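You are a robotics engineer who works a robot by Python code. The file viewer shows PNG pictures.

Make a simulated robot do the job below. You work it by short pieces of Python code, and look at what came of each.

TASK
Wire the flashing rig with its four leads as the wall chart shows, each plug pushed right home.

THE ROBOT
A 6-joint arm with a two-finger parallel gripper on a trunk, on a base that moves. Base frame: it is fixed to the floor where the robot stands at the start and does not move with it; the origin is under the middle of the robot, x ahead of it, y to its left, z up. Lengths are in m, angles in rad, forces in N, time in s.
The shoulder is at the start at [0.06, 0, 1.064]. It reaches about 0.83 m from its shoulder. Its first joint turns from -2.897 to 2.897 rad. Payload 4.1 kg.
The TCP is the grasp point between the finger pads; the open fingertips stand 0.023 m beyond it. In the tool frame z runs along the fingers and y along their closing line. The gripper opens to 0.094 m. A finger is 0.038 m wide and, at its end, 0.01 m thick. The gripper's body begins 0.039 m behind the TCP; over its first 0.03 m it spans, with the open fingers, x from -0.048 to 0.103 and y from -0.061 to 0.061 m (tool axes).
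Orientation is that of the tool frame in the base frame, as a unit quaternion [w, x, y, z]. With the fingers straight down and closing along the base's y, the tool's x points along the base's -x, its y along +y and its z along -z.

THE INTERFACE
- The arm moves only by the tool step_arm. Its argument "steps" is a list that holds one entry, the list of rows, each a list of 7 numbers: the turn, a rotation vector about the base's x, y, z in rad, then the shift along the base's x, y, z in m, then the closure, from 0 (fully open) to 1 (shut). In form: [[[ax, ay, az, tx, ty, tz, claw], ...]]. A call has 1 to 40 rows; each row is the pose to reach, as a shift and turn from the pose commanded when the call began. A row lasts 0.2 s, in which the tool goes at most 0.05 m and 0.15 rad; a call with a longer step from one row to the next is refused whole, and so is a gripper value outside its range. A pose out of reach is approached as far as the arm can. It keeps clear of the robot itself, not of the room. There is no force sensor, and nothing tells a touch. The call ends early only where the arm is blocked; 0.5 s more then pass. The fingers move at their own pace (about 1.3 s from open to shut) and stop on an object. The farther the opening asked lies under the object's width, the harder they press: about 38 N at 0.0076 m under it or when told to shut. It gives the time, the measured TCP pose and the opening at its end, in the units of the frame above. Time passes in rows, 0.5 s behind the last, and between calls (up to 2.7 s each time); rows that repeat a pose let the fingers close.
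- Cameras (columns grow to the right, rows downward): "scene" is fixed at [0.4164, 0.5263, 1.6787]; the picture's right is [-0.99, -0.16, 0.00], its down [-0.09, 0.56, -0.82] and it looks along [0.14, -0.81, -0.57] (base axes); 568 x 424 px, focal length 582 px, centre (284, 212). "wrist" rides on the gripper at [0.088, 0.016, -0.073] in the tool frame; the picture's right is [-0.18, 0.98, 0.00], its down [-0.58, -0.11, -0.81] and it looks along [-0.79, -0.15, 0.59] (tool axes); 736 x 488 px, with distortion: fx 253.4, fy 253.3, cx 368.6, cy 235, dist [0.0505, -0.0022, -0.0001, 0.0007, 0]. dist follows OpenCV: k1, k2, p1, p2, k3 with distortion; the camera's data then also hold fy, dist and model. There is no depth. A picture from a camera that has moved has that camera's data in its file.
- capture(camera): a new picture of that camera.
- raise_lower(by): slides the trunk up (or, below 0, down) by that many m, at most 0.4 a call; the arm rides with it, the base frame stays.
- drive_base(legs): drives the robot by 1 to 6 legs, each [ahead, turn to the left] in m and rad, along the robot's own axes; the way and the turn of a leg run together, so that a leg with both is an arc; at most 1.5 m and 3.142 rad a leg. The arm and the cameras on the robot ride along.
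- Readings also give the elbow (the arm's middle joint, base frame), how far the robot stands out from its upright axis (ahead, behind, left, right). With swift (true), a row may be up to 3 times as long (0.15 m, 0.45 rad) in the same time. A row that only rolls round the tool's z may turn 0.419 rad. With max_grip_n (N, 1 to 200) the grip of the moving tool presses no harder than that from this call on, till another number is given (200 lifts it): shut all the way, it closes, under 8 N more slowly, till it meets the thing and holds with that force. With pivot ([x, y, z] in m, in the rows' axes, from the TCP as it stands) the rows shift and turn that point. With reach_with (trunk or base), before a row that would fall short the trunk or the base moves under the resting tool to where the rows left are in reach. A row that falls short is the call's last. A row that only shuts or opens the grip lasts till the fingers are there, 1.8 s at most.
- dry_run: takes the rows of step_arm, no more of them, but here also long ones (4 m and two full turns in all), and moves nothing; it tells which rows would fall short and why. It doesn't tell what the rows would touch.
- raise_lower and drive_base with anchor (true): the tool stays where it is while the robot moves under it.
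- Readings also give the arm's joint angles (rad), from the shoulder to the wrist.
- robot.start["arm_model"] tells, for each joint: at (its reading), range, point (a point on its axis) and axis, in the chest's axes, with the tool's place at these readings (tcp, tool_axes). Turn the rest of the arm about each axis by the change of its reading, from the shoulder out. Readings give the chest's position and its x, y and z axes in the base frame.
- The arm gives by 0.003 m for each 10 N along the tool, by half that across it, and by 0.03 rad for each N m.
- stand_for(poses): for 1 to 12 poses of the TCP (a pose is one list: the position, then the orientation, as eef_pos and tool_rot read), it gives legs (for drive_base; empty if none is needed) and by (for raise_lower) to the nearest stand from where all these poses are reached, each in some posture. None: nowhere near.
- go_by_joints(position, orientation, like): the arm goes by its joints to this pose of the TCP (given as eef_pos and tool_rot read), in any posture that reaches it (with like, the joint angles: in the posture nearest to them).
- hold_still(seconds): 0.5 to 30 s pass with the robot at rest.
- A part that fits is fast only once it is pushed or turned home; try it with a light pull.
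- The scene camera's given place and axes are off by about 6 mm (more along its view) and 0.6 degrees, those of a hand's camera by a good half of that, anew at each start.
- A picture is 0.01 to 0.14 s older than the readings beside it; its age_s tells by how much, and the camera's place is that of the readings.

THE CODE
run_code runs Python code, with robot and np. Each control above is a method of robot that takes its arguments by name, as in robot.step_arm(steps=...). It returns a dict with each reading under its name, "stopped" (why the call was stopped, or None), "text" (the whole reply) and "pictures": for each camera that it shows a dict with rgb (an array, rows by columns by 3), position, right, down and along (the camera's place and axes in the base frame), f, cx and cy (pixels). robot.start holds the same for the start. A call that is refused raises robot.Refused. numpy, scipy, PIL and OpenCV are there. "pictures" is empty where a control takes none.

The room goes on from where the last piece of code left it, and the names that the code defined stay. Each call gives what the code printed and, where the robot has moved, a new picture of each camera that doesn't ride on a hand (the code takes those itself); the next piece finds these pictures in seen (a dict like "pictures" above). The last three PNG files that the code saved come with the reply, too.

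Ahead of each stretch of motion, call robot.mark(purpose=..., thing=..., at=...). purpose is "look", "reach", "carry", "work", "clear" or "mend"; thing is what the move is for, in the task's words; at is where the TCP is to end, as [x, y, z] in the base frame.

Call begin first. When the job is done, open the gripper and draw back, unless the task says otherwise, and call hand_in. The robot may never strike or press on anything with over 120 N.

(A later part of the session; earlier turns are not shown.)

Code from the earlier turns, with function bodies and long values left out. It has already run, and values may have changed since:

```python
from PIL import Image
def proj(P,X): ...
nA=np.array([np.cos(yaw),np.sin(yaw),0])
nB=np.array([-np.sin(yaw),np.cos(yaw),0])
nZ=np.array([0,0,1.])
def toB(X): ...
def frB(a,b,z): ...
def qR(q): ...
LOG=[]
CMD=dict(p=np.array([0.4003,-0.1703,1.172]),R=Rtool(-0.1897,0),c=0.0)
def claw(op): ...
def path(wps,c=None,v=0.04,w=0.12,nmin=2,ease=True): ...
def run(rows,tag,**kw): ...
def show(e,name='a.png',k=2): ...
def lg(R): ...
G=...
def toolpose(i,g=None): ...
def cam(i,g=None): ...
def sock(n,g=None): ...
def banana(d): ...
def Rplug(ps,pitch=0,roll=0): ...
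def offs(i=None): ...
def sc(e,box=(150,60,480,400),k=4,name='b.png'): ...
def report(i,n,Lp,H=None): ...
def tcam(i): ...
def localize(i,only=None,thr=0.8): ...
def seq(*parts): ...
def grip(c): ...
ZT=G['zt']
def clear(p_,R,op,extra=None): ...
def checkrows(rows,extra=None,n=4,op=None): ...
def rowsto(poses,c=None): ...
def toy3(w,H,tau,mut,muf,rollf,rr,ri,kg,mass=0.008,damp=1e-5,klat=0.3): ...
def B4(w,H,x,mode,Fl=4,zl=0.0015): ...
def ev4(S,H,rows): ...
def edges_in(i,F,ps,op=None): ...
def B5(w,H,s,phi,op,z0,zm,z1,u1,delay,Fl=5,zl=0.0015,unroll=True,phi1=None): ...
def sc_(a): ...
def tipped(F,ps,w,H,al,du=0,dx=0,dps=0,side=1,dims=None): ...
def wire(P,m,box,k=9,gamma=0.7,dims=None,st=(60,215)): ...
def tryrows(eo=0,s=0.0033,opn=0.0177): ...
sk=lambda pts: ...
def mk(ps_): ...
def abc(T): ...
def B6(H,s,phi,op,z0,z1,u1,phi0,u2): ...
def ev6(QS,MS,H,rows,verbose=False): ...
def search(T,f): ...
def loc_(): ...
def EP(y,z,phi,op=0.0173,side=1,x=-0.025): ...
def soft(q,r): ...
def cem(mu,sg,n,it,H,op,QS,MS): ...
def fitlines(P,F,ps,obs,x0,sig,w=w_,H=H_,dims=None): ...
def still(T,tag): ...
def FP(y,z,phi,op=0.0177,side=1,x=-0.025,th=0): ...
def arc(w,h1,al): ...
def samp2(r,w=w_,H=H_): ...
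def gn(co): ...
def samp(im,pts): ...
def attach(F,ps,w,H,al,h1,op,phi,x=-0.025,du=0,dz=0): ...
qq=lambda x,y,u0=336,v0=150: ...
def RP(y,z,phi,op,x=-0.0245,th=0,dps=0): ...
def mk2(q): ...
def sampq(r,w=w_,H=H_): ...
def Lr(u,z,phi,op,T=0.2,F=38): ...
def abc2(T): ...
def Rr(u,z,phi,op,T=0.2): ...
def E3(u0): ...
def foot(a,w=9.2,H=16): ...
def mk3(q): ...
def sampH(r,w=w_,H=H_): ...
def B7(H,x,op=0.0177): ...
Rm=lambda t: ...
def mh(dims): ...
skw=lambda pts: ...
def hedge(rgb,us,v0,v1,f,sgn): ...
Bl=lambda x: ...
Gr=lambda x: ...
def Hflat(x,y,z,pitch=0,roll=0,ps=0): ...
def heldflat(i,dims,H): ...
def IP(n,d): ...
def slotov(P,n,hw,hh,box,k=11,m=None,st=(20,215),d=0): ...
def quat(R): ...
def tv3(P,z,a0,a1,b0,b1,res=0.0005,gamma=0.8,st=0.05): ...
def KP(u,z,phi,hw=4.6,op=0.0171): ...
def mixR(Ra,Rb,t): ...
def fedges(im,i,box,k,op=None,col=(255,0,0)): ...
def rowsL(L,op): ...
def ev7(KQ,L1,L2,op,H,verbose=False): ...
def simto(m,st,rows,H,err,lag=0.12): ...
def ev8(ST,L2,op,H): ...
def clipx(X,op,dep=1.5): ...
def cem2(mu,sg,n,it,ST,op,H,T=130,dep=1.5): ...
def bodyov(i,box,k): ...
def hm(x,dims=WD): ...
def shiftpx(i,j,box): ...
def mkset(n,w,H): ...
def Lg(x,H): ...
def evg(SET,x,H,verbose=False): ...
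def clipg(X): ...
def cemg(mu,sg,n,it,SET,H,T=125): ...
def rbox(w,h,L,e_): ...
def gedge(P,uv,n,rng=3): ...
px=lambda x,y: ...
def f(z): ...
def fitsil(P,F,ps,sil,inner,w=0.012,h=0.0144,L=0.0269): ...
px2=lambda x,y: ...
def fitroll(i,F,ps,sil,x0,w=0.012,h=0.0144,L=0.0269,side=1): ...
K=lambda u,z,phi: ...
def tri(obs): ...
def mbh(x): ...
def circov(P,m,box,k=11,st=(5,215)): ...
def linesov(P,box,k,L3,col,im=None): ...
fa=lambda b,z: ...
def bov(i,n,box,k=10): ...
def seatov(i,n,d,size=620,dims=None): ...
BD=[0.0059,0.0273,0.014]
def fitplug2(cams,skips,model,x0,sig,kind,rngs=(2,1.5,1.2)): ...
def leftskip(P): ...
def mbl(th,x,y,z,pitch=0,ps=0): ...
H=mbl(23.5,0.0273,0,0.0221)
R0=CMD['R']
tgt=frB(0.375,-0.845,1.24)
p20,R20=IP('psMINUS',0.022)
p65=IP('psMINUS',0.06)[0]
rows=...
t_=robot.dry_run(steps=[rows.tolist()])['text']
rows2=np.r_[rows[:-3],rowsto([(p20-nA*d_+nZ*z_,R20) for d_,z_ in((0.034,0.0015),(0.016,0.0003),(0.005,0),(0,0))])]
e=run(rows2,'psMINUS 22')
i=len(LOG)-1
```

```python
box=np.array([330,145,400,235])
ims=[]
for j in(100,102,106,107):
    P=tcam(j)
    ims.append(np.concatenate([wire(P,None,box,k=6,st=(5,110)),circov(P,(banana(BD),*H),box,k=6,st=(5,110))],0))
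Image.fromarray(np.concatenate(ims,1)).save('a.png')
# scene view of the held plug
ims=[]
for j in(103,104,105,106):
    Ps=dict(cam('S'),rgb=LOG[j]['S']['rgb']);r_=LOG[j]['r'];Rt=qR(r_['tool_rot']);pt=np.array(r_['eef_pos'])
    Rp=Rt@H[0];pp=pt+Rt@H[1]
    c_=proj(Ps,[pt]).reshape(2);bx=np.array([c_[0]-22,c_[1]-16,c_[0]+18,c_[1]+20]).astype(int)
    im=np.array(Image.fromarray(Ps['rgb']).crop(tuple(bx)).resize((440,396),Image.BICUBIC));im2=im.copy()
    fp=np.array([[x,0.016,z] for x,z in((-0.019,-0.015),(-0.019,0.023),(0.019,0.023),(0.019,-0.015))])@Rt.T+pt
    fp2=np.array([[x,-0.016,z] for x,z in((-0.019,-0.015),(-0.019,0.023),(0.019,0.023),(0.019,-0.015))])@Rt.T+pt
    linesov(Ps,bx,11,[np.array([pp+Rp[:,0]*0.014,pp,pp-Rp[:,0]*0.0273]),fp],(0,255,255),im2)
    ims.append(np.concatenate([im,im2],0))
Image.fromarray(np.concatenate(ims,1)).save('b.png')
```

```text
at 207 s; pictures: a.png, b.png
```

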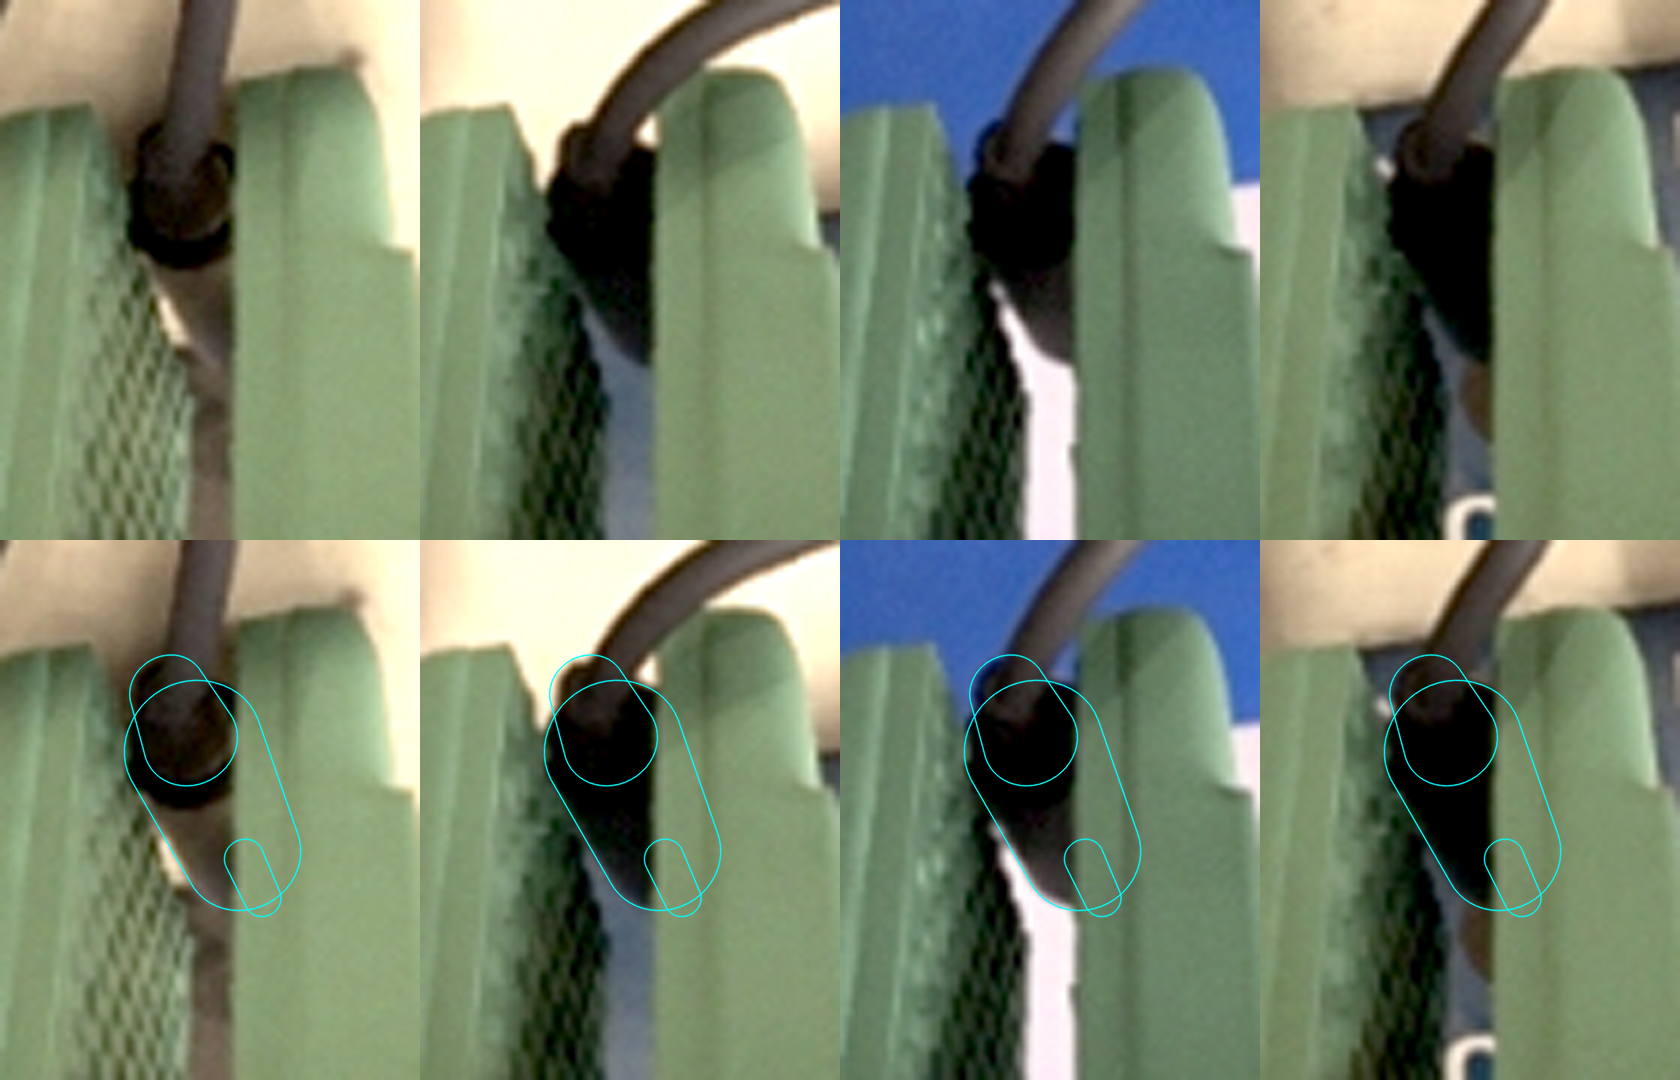

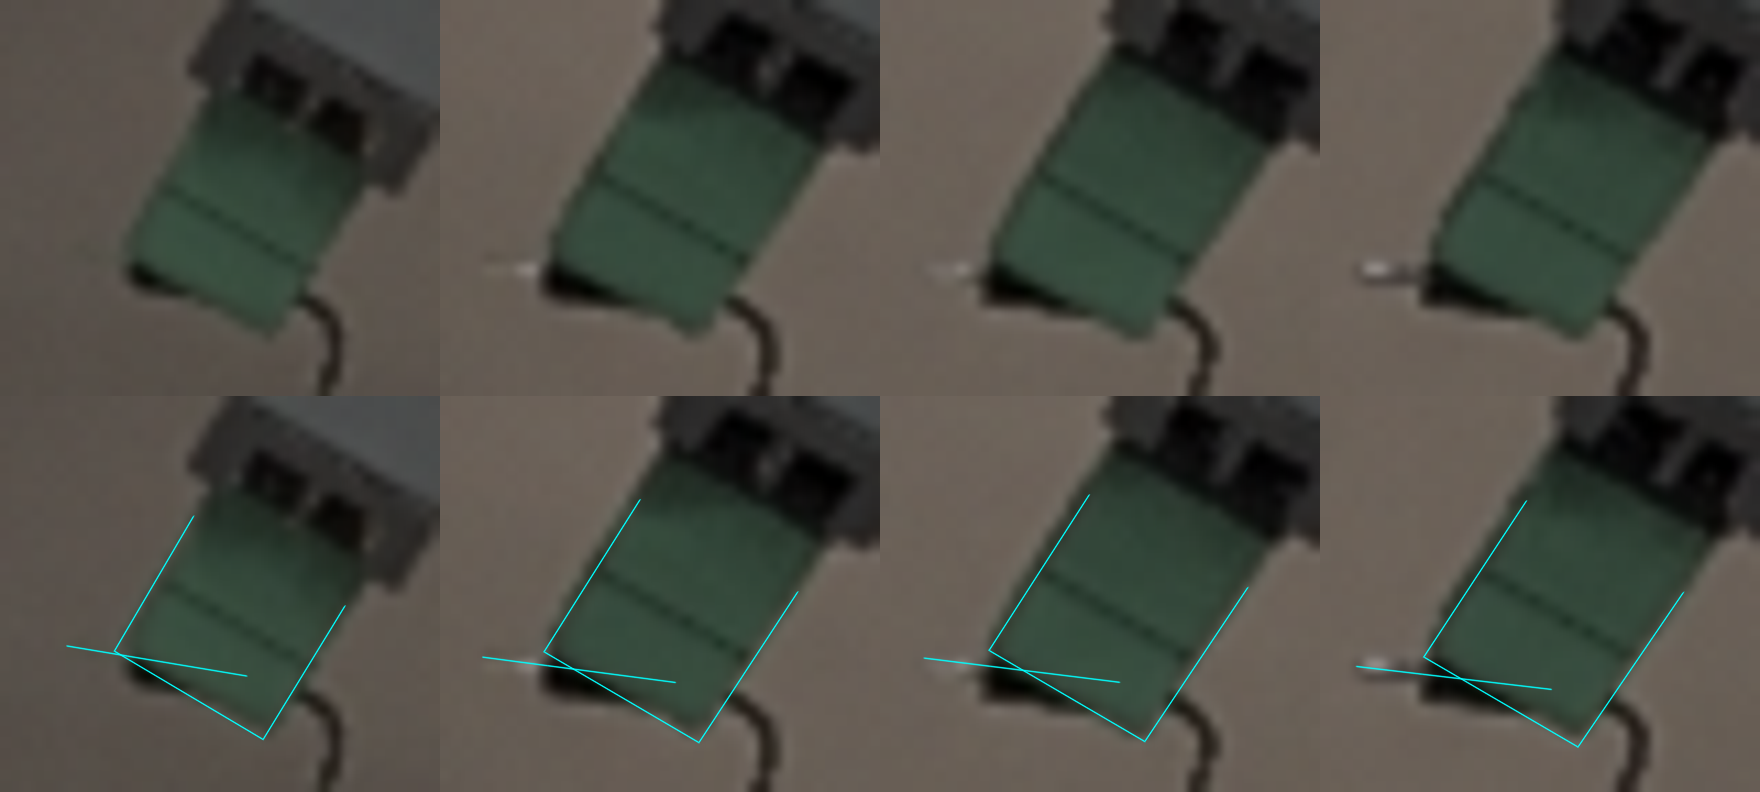

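```python
print([(i,LOG[i]['tag']) for i in range(78,98)])
print(H,BD)
box=np.array([348,180,376,214])
ims=[]
for j,st_ in((100,(5,140)),(101,(5,100)),(103,(5,200)),(106,(5,200)),(107,(5,70))):
    P=tcam(j)
    ims.append(np.concatenate([wire(P,None,box,k=12,st=st_),circov(P,(banana(BD),*H),box,k=12,st=st_)],0))
Image.fromarray(np.concatenate(ims,1)).save('a.png')
```

```text
[(78, 'g2 back'), (79, 'g2 top2'), (80, 'g2 tip3'), (81, 'g2 lift'), (82, 'g2 top3'), (83, 'g2 tip4'), (84, 'g2 tip5'), (85, 'grip g2'), (86, 'DATA 16'), (87, 'g2 feed'), (88, 'g2 push'), (89, 'g2 pull'), (90, 'g2 release'), (91, 'at r1'), (92, 'grip r1'), (93, 'dkPLUS 20'), (94, 'r1 feed'), (95, 'r1 push'), (96, 'r1 pull'), (97, 'r1 release')]
(array([[-0.9171,  0.    , -0.3987],
       [ 0.    ,  1.    ,  0.    ],
       [ 0.3987,  0.    , -0.9171]]), array([-0.0162,  0.    ,  0.0312])) [0.0059, 0.0273, 0.014]
at 207 s; pictures: a.png
```

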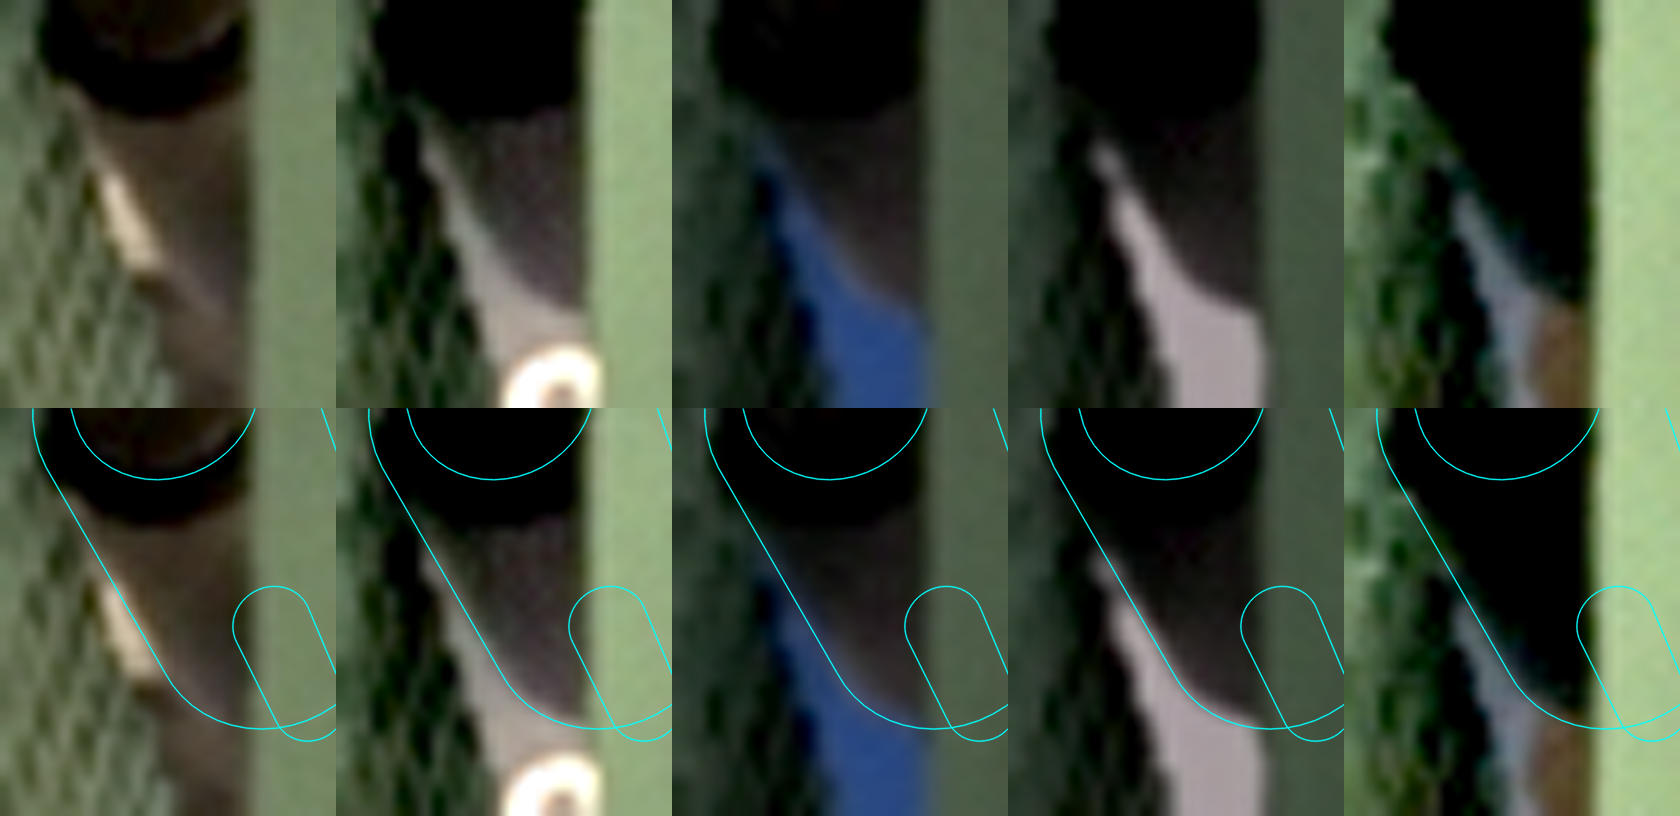

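```python
P=cam(107);box=np.array([285,160,480,245]);k=8
im=wire(P,None,box,k=k,st=(5,140));t=np.linspace(0,2*np.pi,40)
for n in('psMINUS','EARTH','psPLUS'):
    for r_ in(0.008,0.0025): linesov(P,box,k,[sock(n)+r_*(np.outer(np.cos(t),nB)+np.outer(np.sin(t),nZ))],(255,0,255),im)
Image.fromarray(np.concatenate([wire(P,None,box,k=k,st=(5,140)),im],0)).save('a.png')
for j in(93,94,95,96): report(j,'dkPLUS',0.014,Hflat(0.0245,0,0.0190))
```

```text
view 93 shoulder-sock mm [-20.27  -0.15  -0.25] tip-sock [-6.27 -0.3  -0.31] roll,pitch(down+),yaw [ 0.37  0.25 -0.29] | tool-cmd [-1.09 -1.46 -0.04] [ 6.5  4.3 -5.1]
view 94 shoulder-sock mm [-9.26  0.22 -0.55] tip-sock [ 4.74  0.19 -0.56] roll,pitch(down+),yaw [0.08 0.05 0.2 ] | tool-cmd [-2.34 -1.4  -0.68] [ 7.9  5.1 -1.6]
view 95 shoulder-sock mm [ 0.6   0.08 -0.39] tip-sock [14.6   0.08 -0.47] roll,pitch(down+),yaw [-0.03  0.33  0.29] | tool-cmd [-6.18 -1.46 -0.4 ] [ 5.9 10.1 -0. ]
view 96 shoulder-sock mm [ 0.49  0.11 -0.38] tip-sock [14.49  0.09 -0.28] roll,pitch(down+),yaw [-0.16 -0.38  0.25] | tool-cmd [-0.43 -1.41 -0.68] [ 3.6 -2.3 -0.7]
at 207 s; pictures: a.png
```

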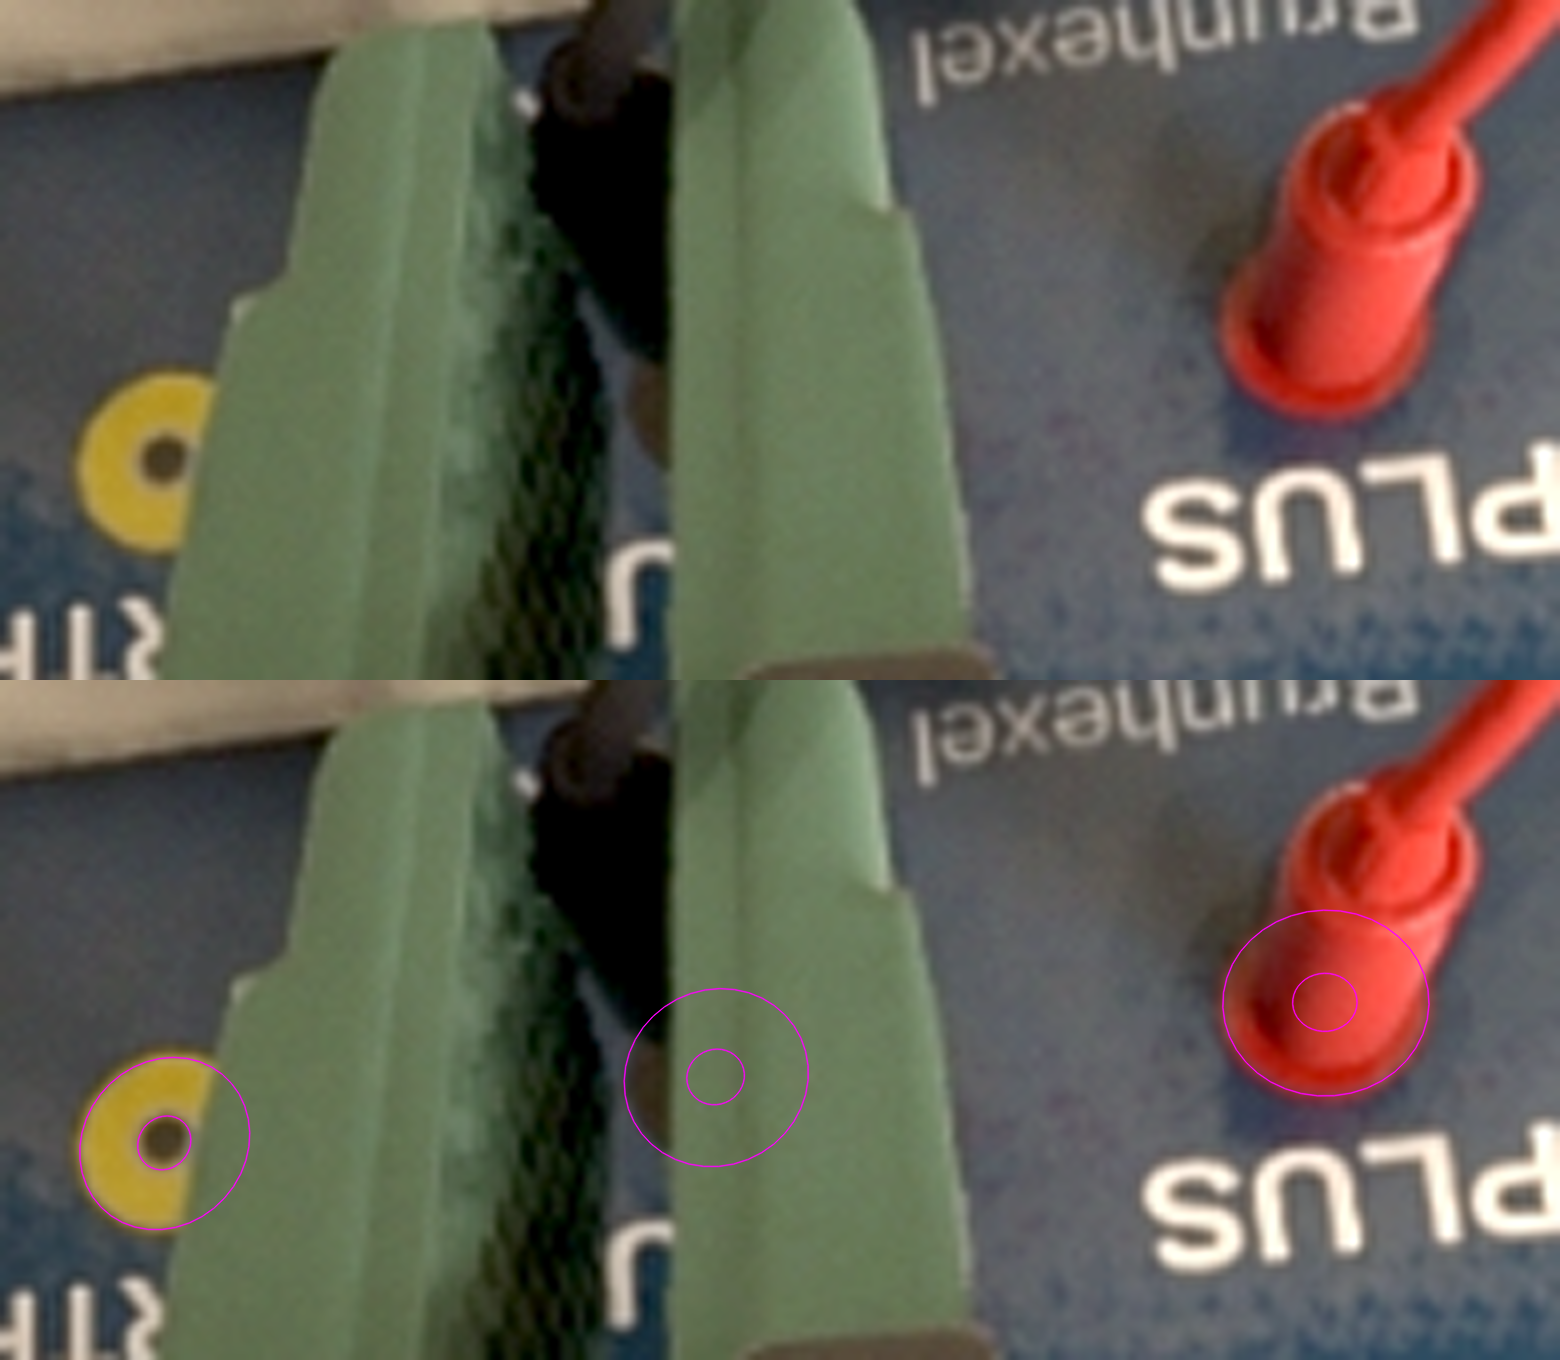

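```python
o=offs(107)
robot.mark(purpose='work',thing='black lead\'s plug into SUPPLY MINUS',at=IP('psMINUS',0.0)[0].tolist())
rows=rowsto([IP('psMINUS',d) for d in(0.0185,0.0158,0.0132,0.0106,0.008)])
e=run(rows,'b1 feed');i=len(LOG)-1
localize(i,['dkMINUS','EARTH']);report(i,'psMINUS',0.014,H)
box=np.array([330,145,400,235]);Image.fromarray(np.concatenate([circov(tcam(j),(banana(BD),*H),box,k=8,st=(5,90)) for j in(107,i)],1)).save('a.png')
```

```text
108 b1 feed rows 5 t 208.0 stopped None cmd [ 0.7224 -0.6466  0.8624] err mm [-1.3 -1.3  0.7] rot mrad [10.7  2.3  1.4] open 0.0102 trunk [-0.492, 0.098]
loc 108 specks 7 ['EARTH'] corr [ 0.  -0.3 -0.6 -0.1  0.3  0.2] med px 0.14
view 108 shoulder-sock mm [-9.3   0.39  0.  ] tip-sock [ 4.7   0.27 -0.05] roll,pitch(down+),yaw [ 0.19  0.21 -0.18] | tool-cmd [-1.93 -0.66  0.61] [10.2  2.   0.6]
at 208 s; pictures: scene, a.png
```

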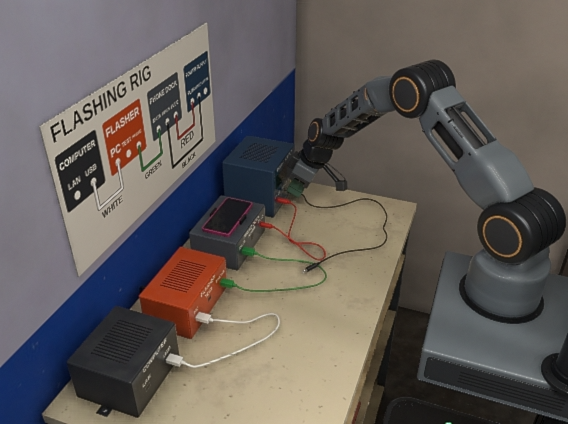

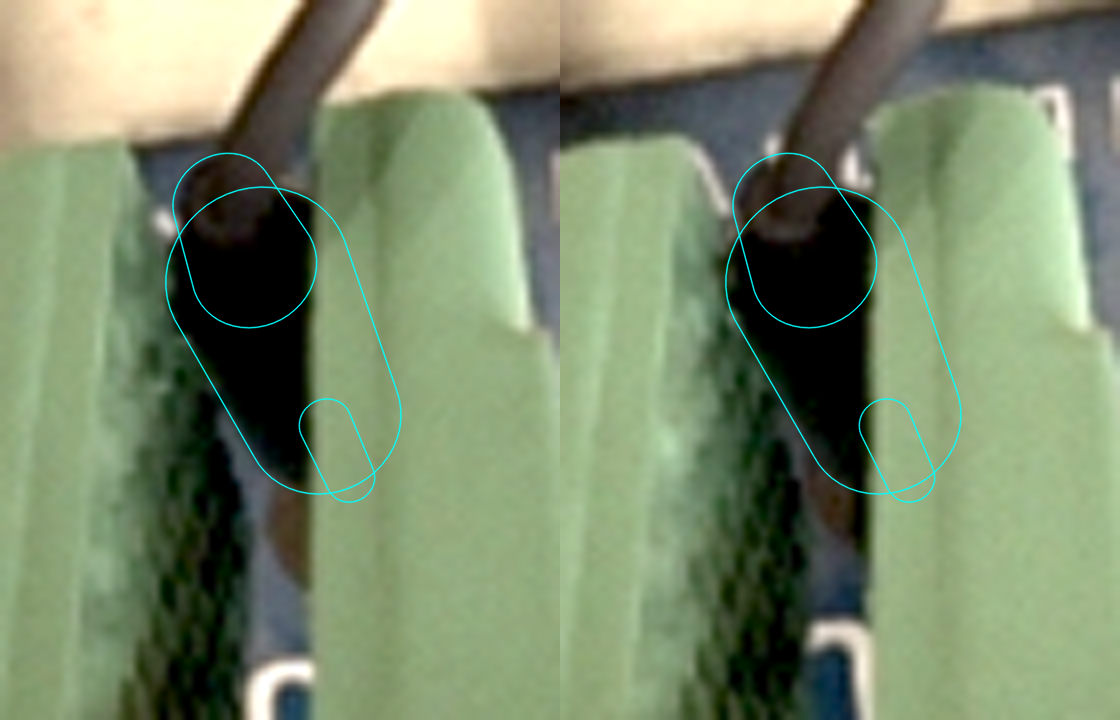

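```python
rows=rowsto([IP('psMINUS',d) for d in(0.005,0.002,-0.001,-0.0038,-0.0056)])
e=run(rows,'b1 push');i=len(LOG)-1
localize(i,['dkMINUS','EARTH']);report(i,'psMINUS',0.014,H)
box=np.array([330,145,400,235]);Image.fromarray(np.concatenate([circov(tcam(j),(banana(BD),*H),box,k=8,st=(3,70)) for j in(108,i)],1)).save('a.png')
R_,q_=toolpose(i);print({k:round(1000*v,1) for k,v in clear(q_,R_,0.0102).items() if v<0.01})
```

```text
109 b1 push rows 5 t 209.3 stopped None cmd [ 0.736  -0.6467  0.8624] err mm [-7.2 -1.  -0.2] rot mrad [10.6  8.6 -0.5] open 0.0102 trunk [-0.492, 0.098]
loc 109 specks 5 ['EARTH'] corr [-0.7 -0.6 -0.   0.1 -0.4  1.2] med px 0.11
view 109 shoulder-sock mm [ 0.11  0.48 -0.01] tip-sock [14.11  0.34 -0.16] roll,pitch(down+),yaw [ 0.2   0.6  -0.25] | tool-cmd [-5.97 -0.48  0.78] [10.3  8.9 -0.7]
{('block', 'ps'): 0.6, ('fingers', 'ps'): 0.4}
at 209 s; pictures: scene, a.png
```

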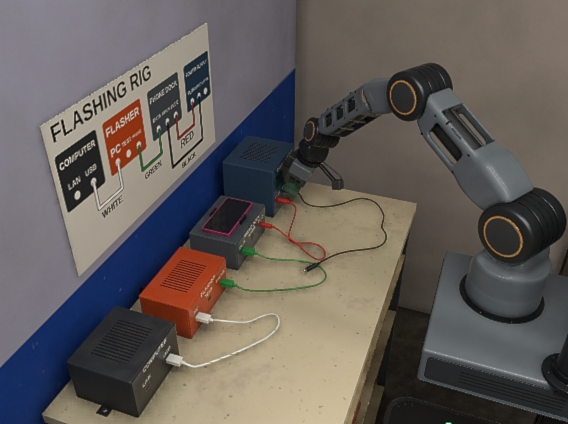

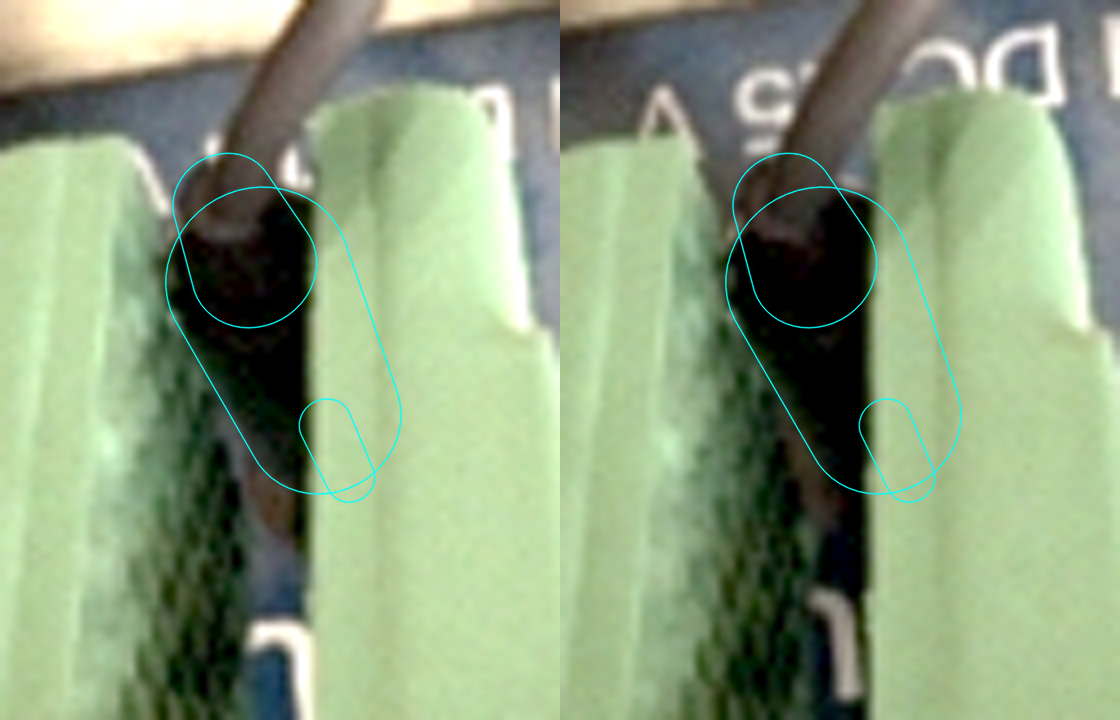

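```python
rows=rowsto([IP('psMINUS',d) for d in(-0.0064,-0.0035,-0.0008,0.0008)])
e=run(rows,'b1 pull');i=len(LOG)-1
localize(i,['dkMINUS','EARTH']);report(i,'psMINUS',0.014,H)
for a_,b_ in((95,96),(109,110)):
    print('eef change',np.round(1000*toB(np.array(LOG[b_]['r']['eef_pos'])-LOG[a_]['r']['eef_pos']),2))
Image.fromarray(np.concatenate([wire(tcam(j),None,np.array([285,130,480,245]),k=6,st=(5,140)) for j in(109,i)],0)).save('a.png')
```

```text
110 b1 pull rows 4 t 210.5 stopped None cmd [ 0.7296 -0.6466  0.8624] err mm [-1.2 -0.9 -0.5] rot mrad [ 5.2 -2.1  0.2] open 0.0103 trunk [-0.492, 0.098]
loc 110 specks 5 ['EARTH'] corr [-1.3 -0.   0.2 -0.1  0.2  0.9] med px 0.09
view 110 shoulder-sock mm [ 0.02  0.49 -0.03] tip-sock [14.02  0.37 -0.03] roll,pitch(down+),yaw [-0.14 -0.01 -0.19] | tool-cmd [ 0.1  -0.4   0.47] [ 4.4 -1.7  0.5]
eef change [-0.23  0.16 -0.4 ]
eef change [-0.33  0.14 -0.3 ]
at 211 s; pictures: scene, a.png
```

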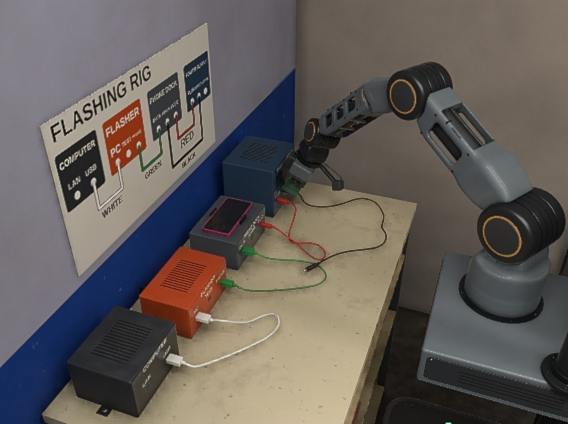

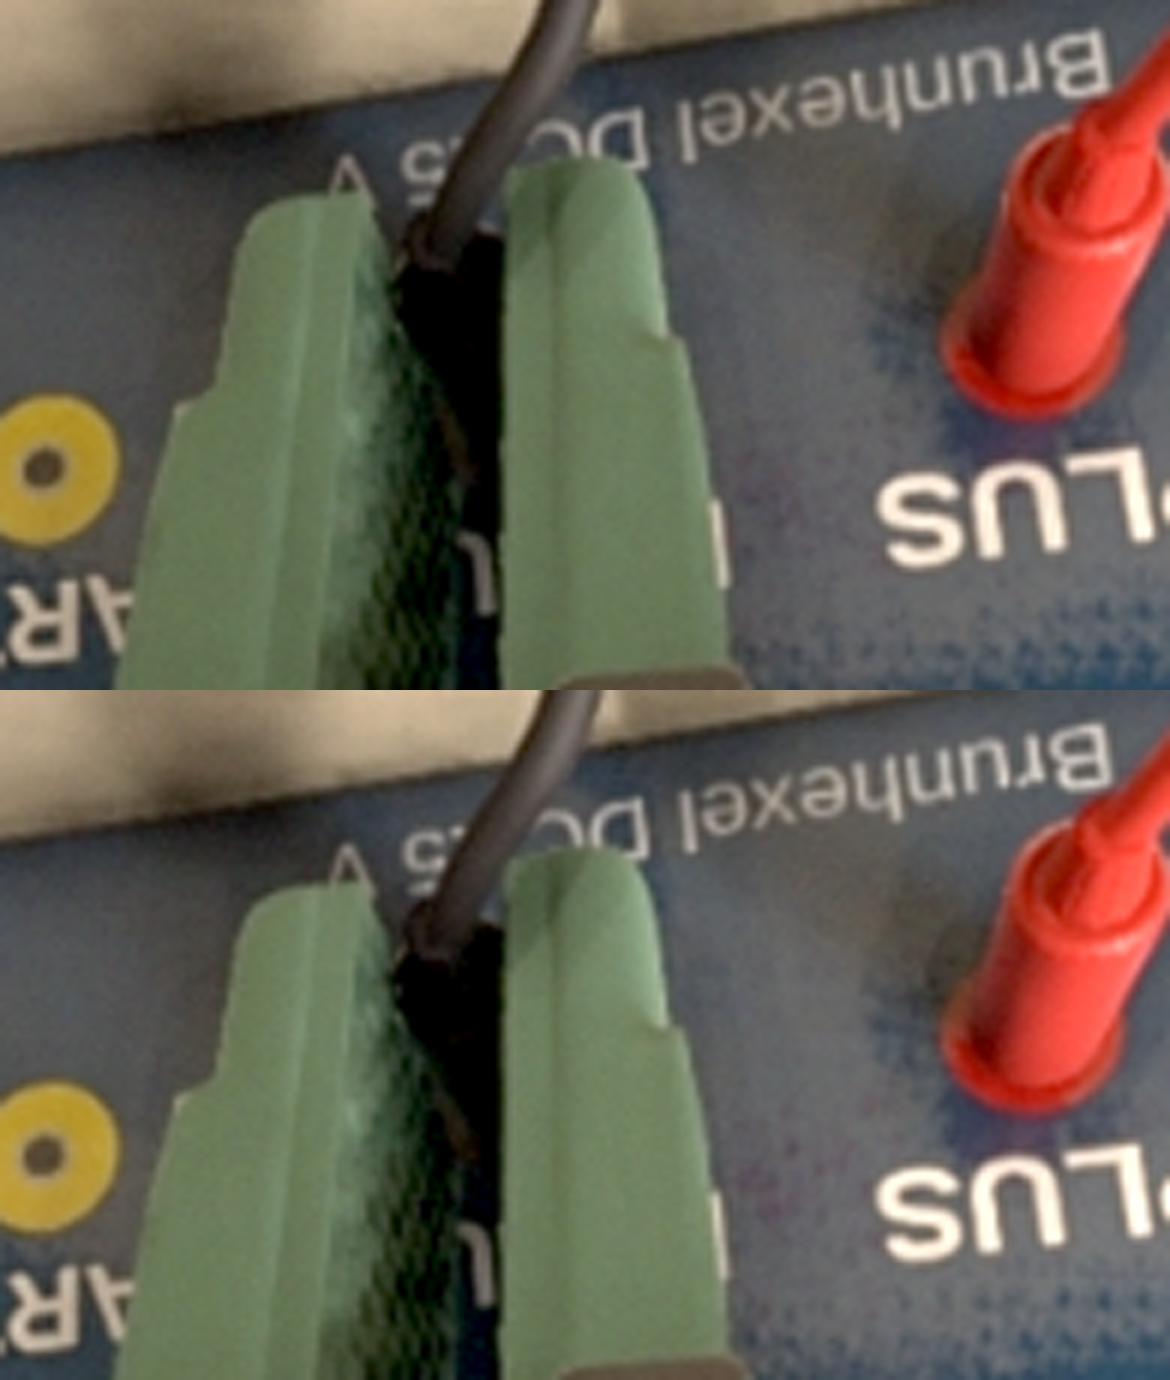

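```python
robot.mark(purpose='clear',thing='black lead\'s plug in SUPPLY MINUS',at=CMD['p'].tolist())
e=run(seq(grip(claw(0.026))),'b1 release');i=len(LOG)-1
localize(i,['dkMINUS','EARTH'])
P=cam(i);box=np.array([320,130,420,230]);k=9
Rp=Rplug(-np.degrees(G['dy']))
im=circov(P,(banana(BD),Rp,sock('psMINUS')),box,k=k,st=(3,90))
Image.fromarray(np.concatenate([wire(P,None,box,k=k,st=(3,90)),im],1)).save('a.png')
box=np.array([420,130,520,230])
im=circov(P,(banana(BD),Rp,sock('psPLUS')),box,k=k,st=(3,200))
Image.fromarray(np.concatenate([wire(P,None,box,k=k,st=(3,200)),im],1)).save('b.png')
```

```text
111 b1 release rows 1 t 211.3 stopped None cmd [ 0.7296 -0.6466  0.8624] err mm [-1.5 -1.2 -0. ] rot mrad [ 5.2 -2.1  0.2] open 0.0261 trunk [-0.492, 0.098]
loc 111 specks 5 [] corr [-1.   0.3 -0.2  0.2 -0.4  0.5] med px 0.18
at 211 s; pictures: scene, a.png, b.png
```

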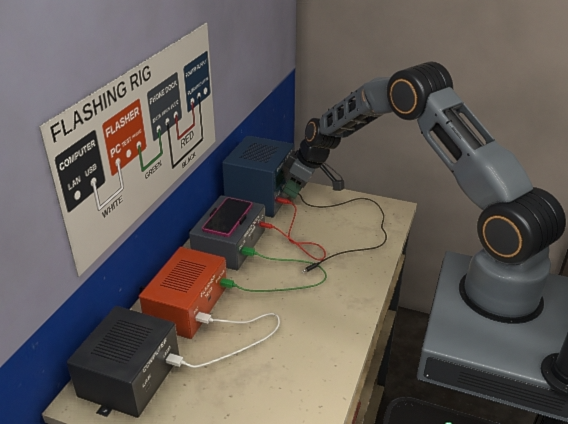

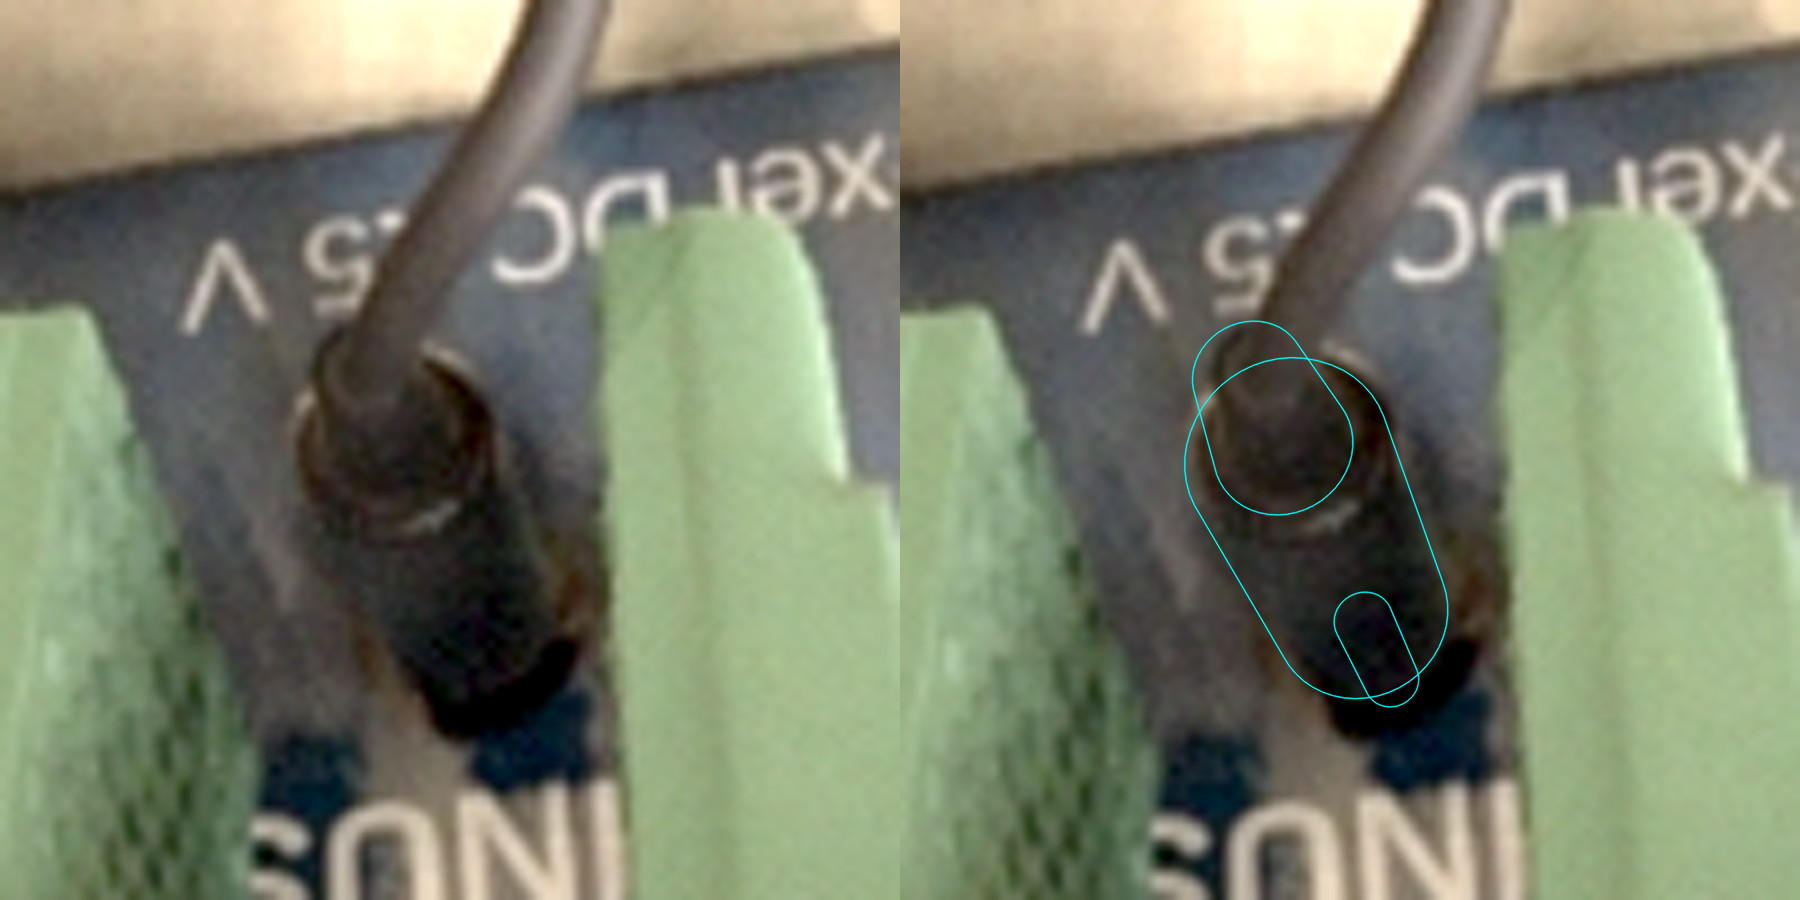

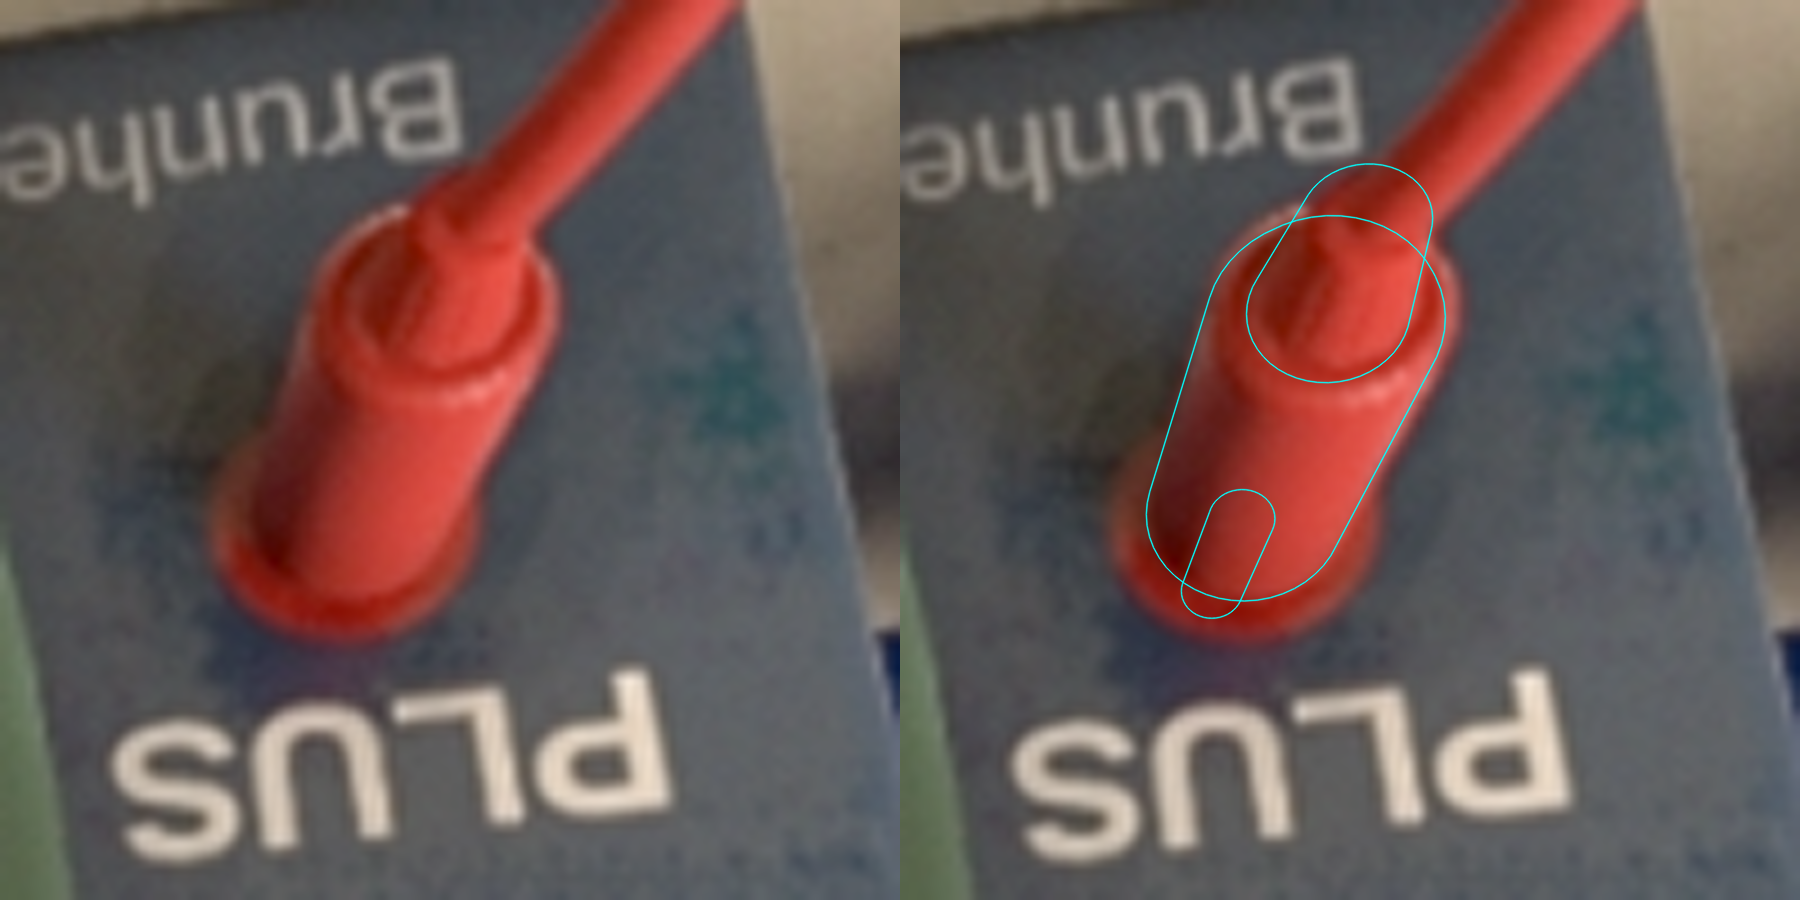

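```python
def rear(i,n,k=10,half=34,st=(5,200),d=0.0):
    P=cam(i);c_=proj(P,[sock(n)-nA*0.014]).reshape(2)
    if not(half<c_[0]<736-half and half<c_[1]<488-half): return None
    box=np.array([c_[0]-half,c_[1]-half,c_[0]+half,c_[1]+half]).astype(int);box[2:]=box[:2]+2*half
    im=wire(P,None,box,k=k,st=st);t=np.linspace(0,2*np.pi,40);cc=np.outer(np.cos(t),nB)+np.outer(np.sin(t),nZ)
    im2=circov(P,([banana(BD)[0]],Rp,sock(n)-nA*d),box,k=k,st=st);linesov(P,box,k,[sock(n)+0.0082*cc],(255,255,0),im2)
    return np.concatenate([im,im2],0)
for j in (103,): localize(j,['dkMINUS','EARTH'])
for j in(93,94,97,102,103,107,111):
    print(j,[(n,np.round(proj(cam(j),[sock(n)]).ravel()),round(float(np.degrees(np.arccos((sock(n)-cam(j)['position'])@nA/np.linalg.norm(sock(n)-cam(j)['position'])))))) for n in('dkPLUS','psPLUS')])
```

```text
loc 103 specks 6 ['dkMINUS', 'EARTH'] corr [ 0.2  0.3  0.4 -1.  -0.1  0.9] med px 0.08
93 [('dkPLUS', array([378., 241.]), 36), ('psPLUS', array([221., 258.]), 51)]
94 [('dkPLUS', array([375., 232.]), 38), ('psPLUS', array([209., 249.]), 53)]
97 [('dkPLUS', array([373., 221.]), 40), ('psPLUS', array([200., 239.]), 55)]
102 [('dkPLUS', array([610., 197.]), 37), ('psPLUS', array([444., 217.]), 17)]
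103 [('dkPLUS', array([550.,  69.]), 46), ('psPLUS', array([448.,  91.]), 41)]
107 [('dkPLUS', array([669., 172.]), 43), ('psPLUS', array([450., 200.]), 21)]
111 [('dkPLUS', array([719., 151.]), 47), ('psPLUS', array([457., 187.]), 24)]
at 211 s; pictures: none, as the robot has not moved
```

```python
ims=[rear(j,n,k=7,half=hh) for j,n,hh in((97,'dkPLUS',30),(97,'psPLUS',30),(94,'psPLUS',30),(102,'dkPLUS',30))]
Image.fromarray(np.concatenate(ims,1)).save('a.png')
ims=[rear(j,n,k=14,half=15) for j,n in((103,'dkPLUS'),(103,'psPLUS'))]
Image.fromarray(np.concatenate(ims,1)).save('b.png')
```

```text
at 211 s; pictures: a.png, b.png
```

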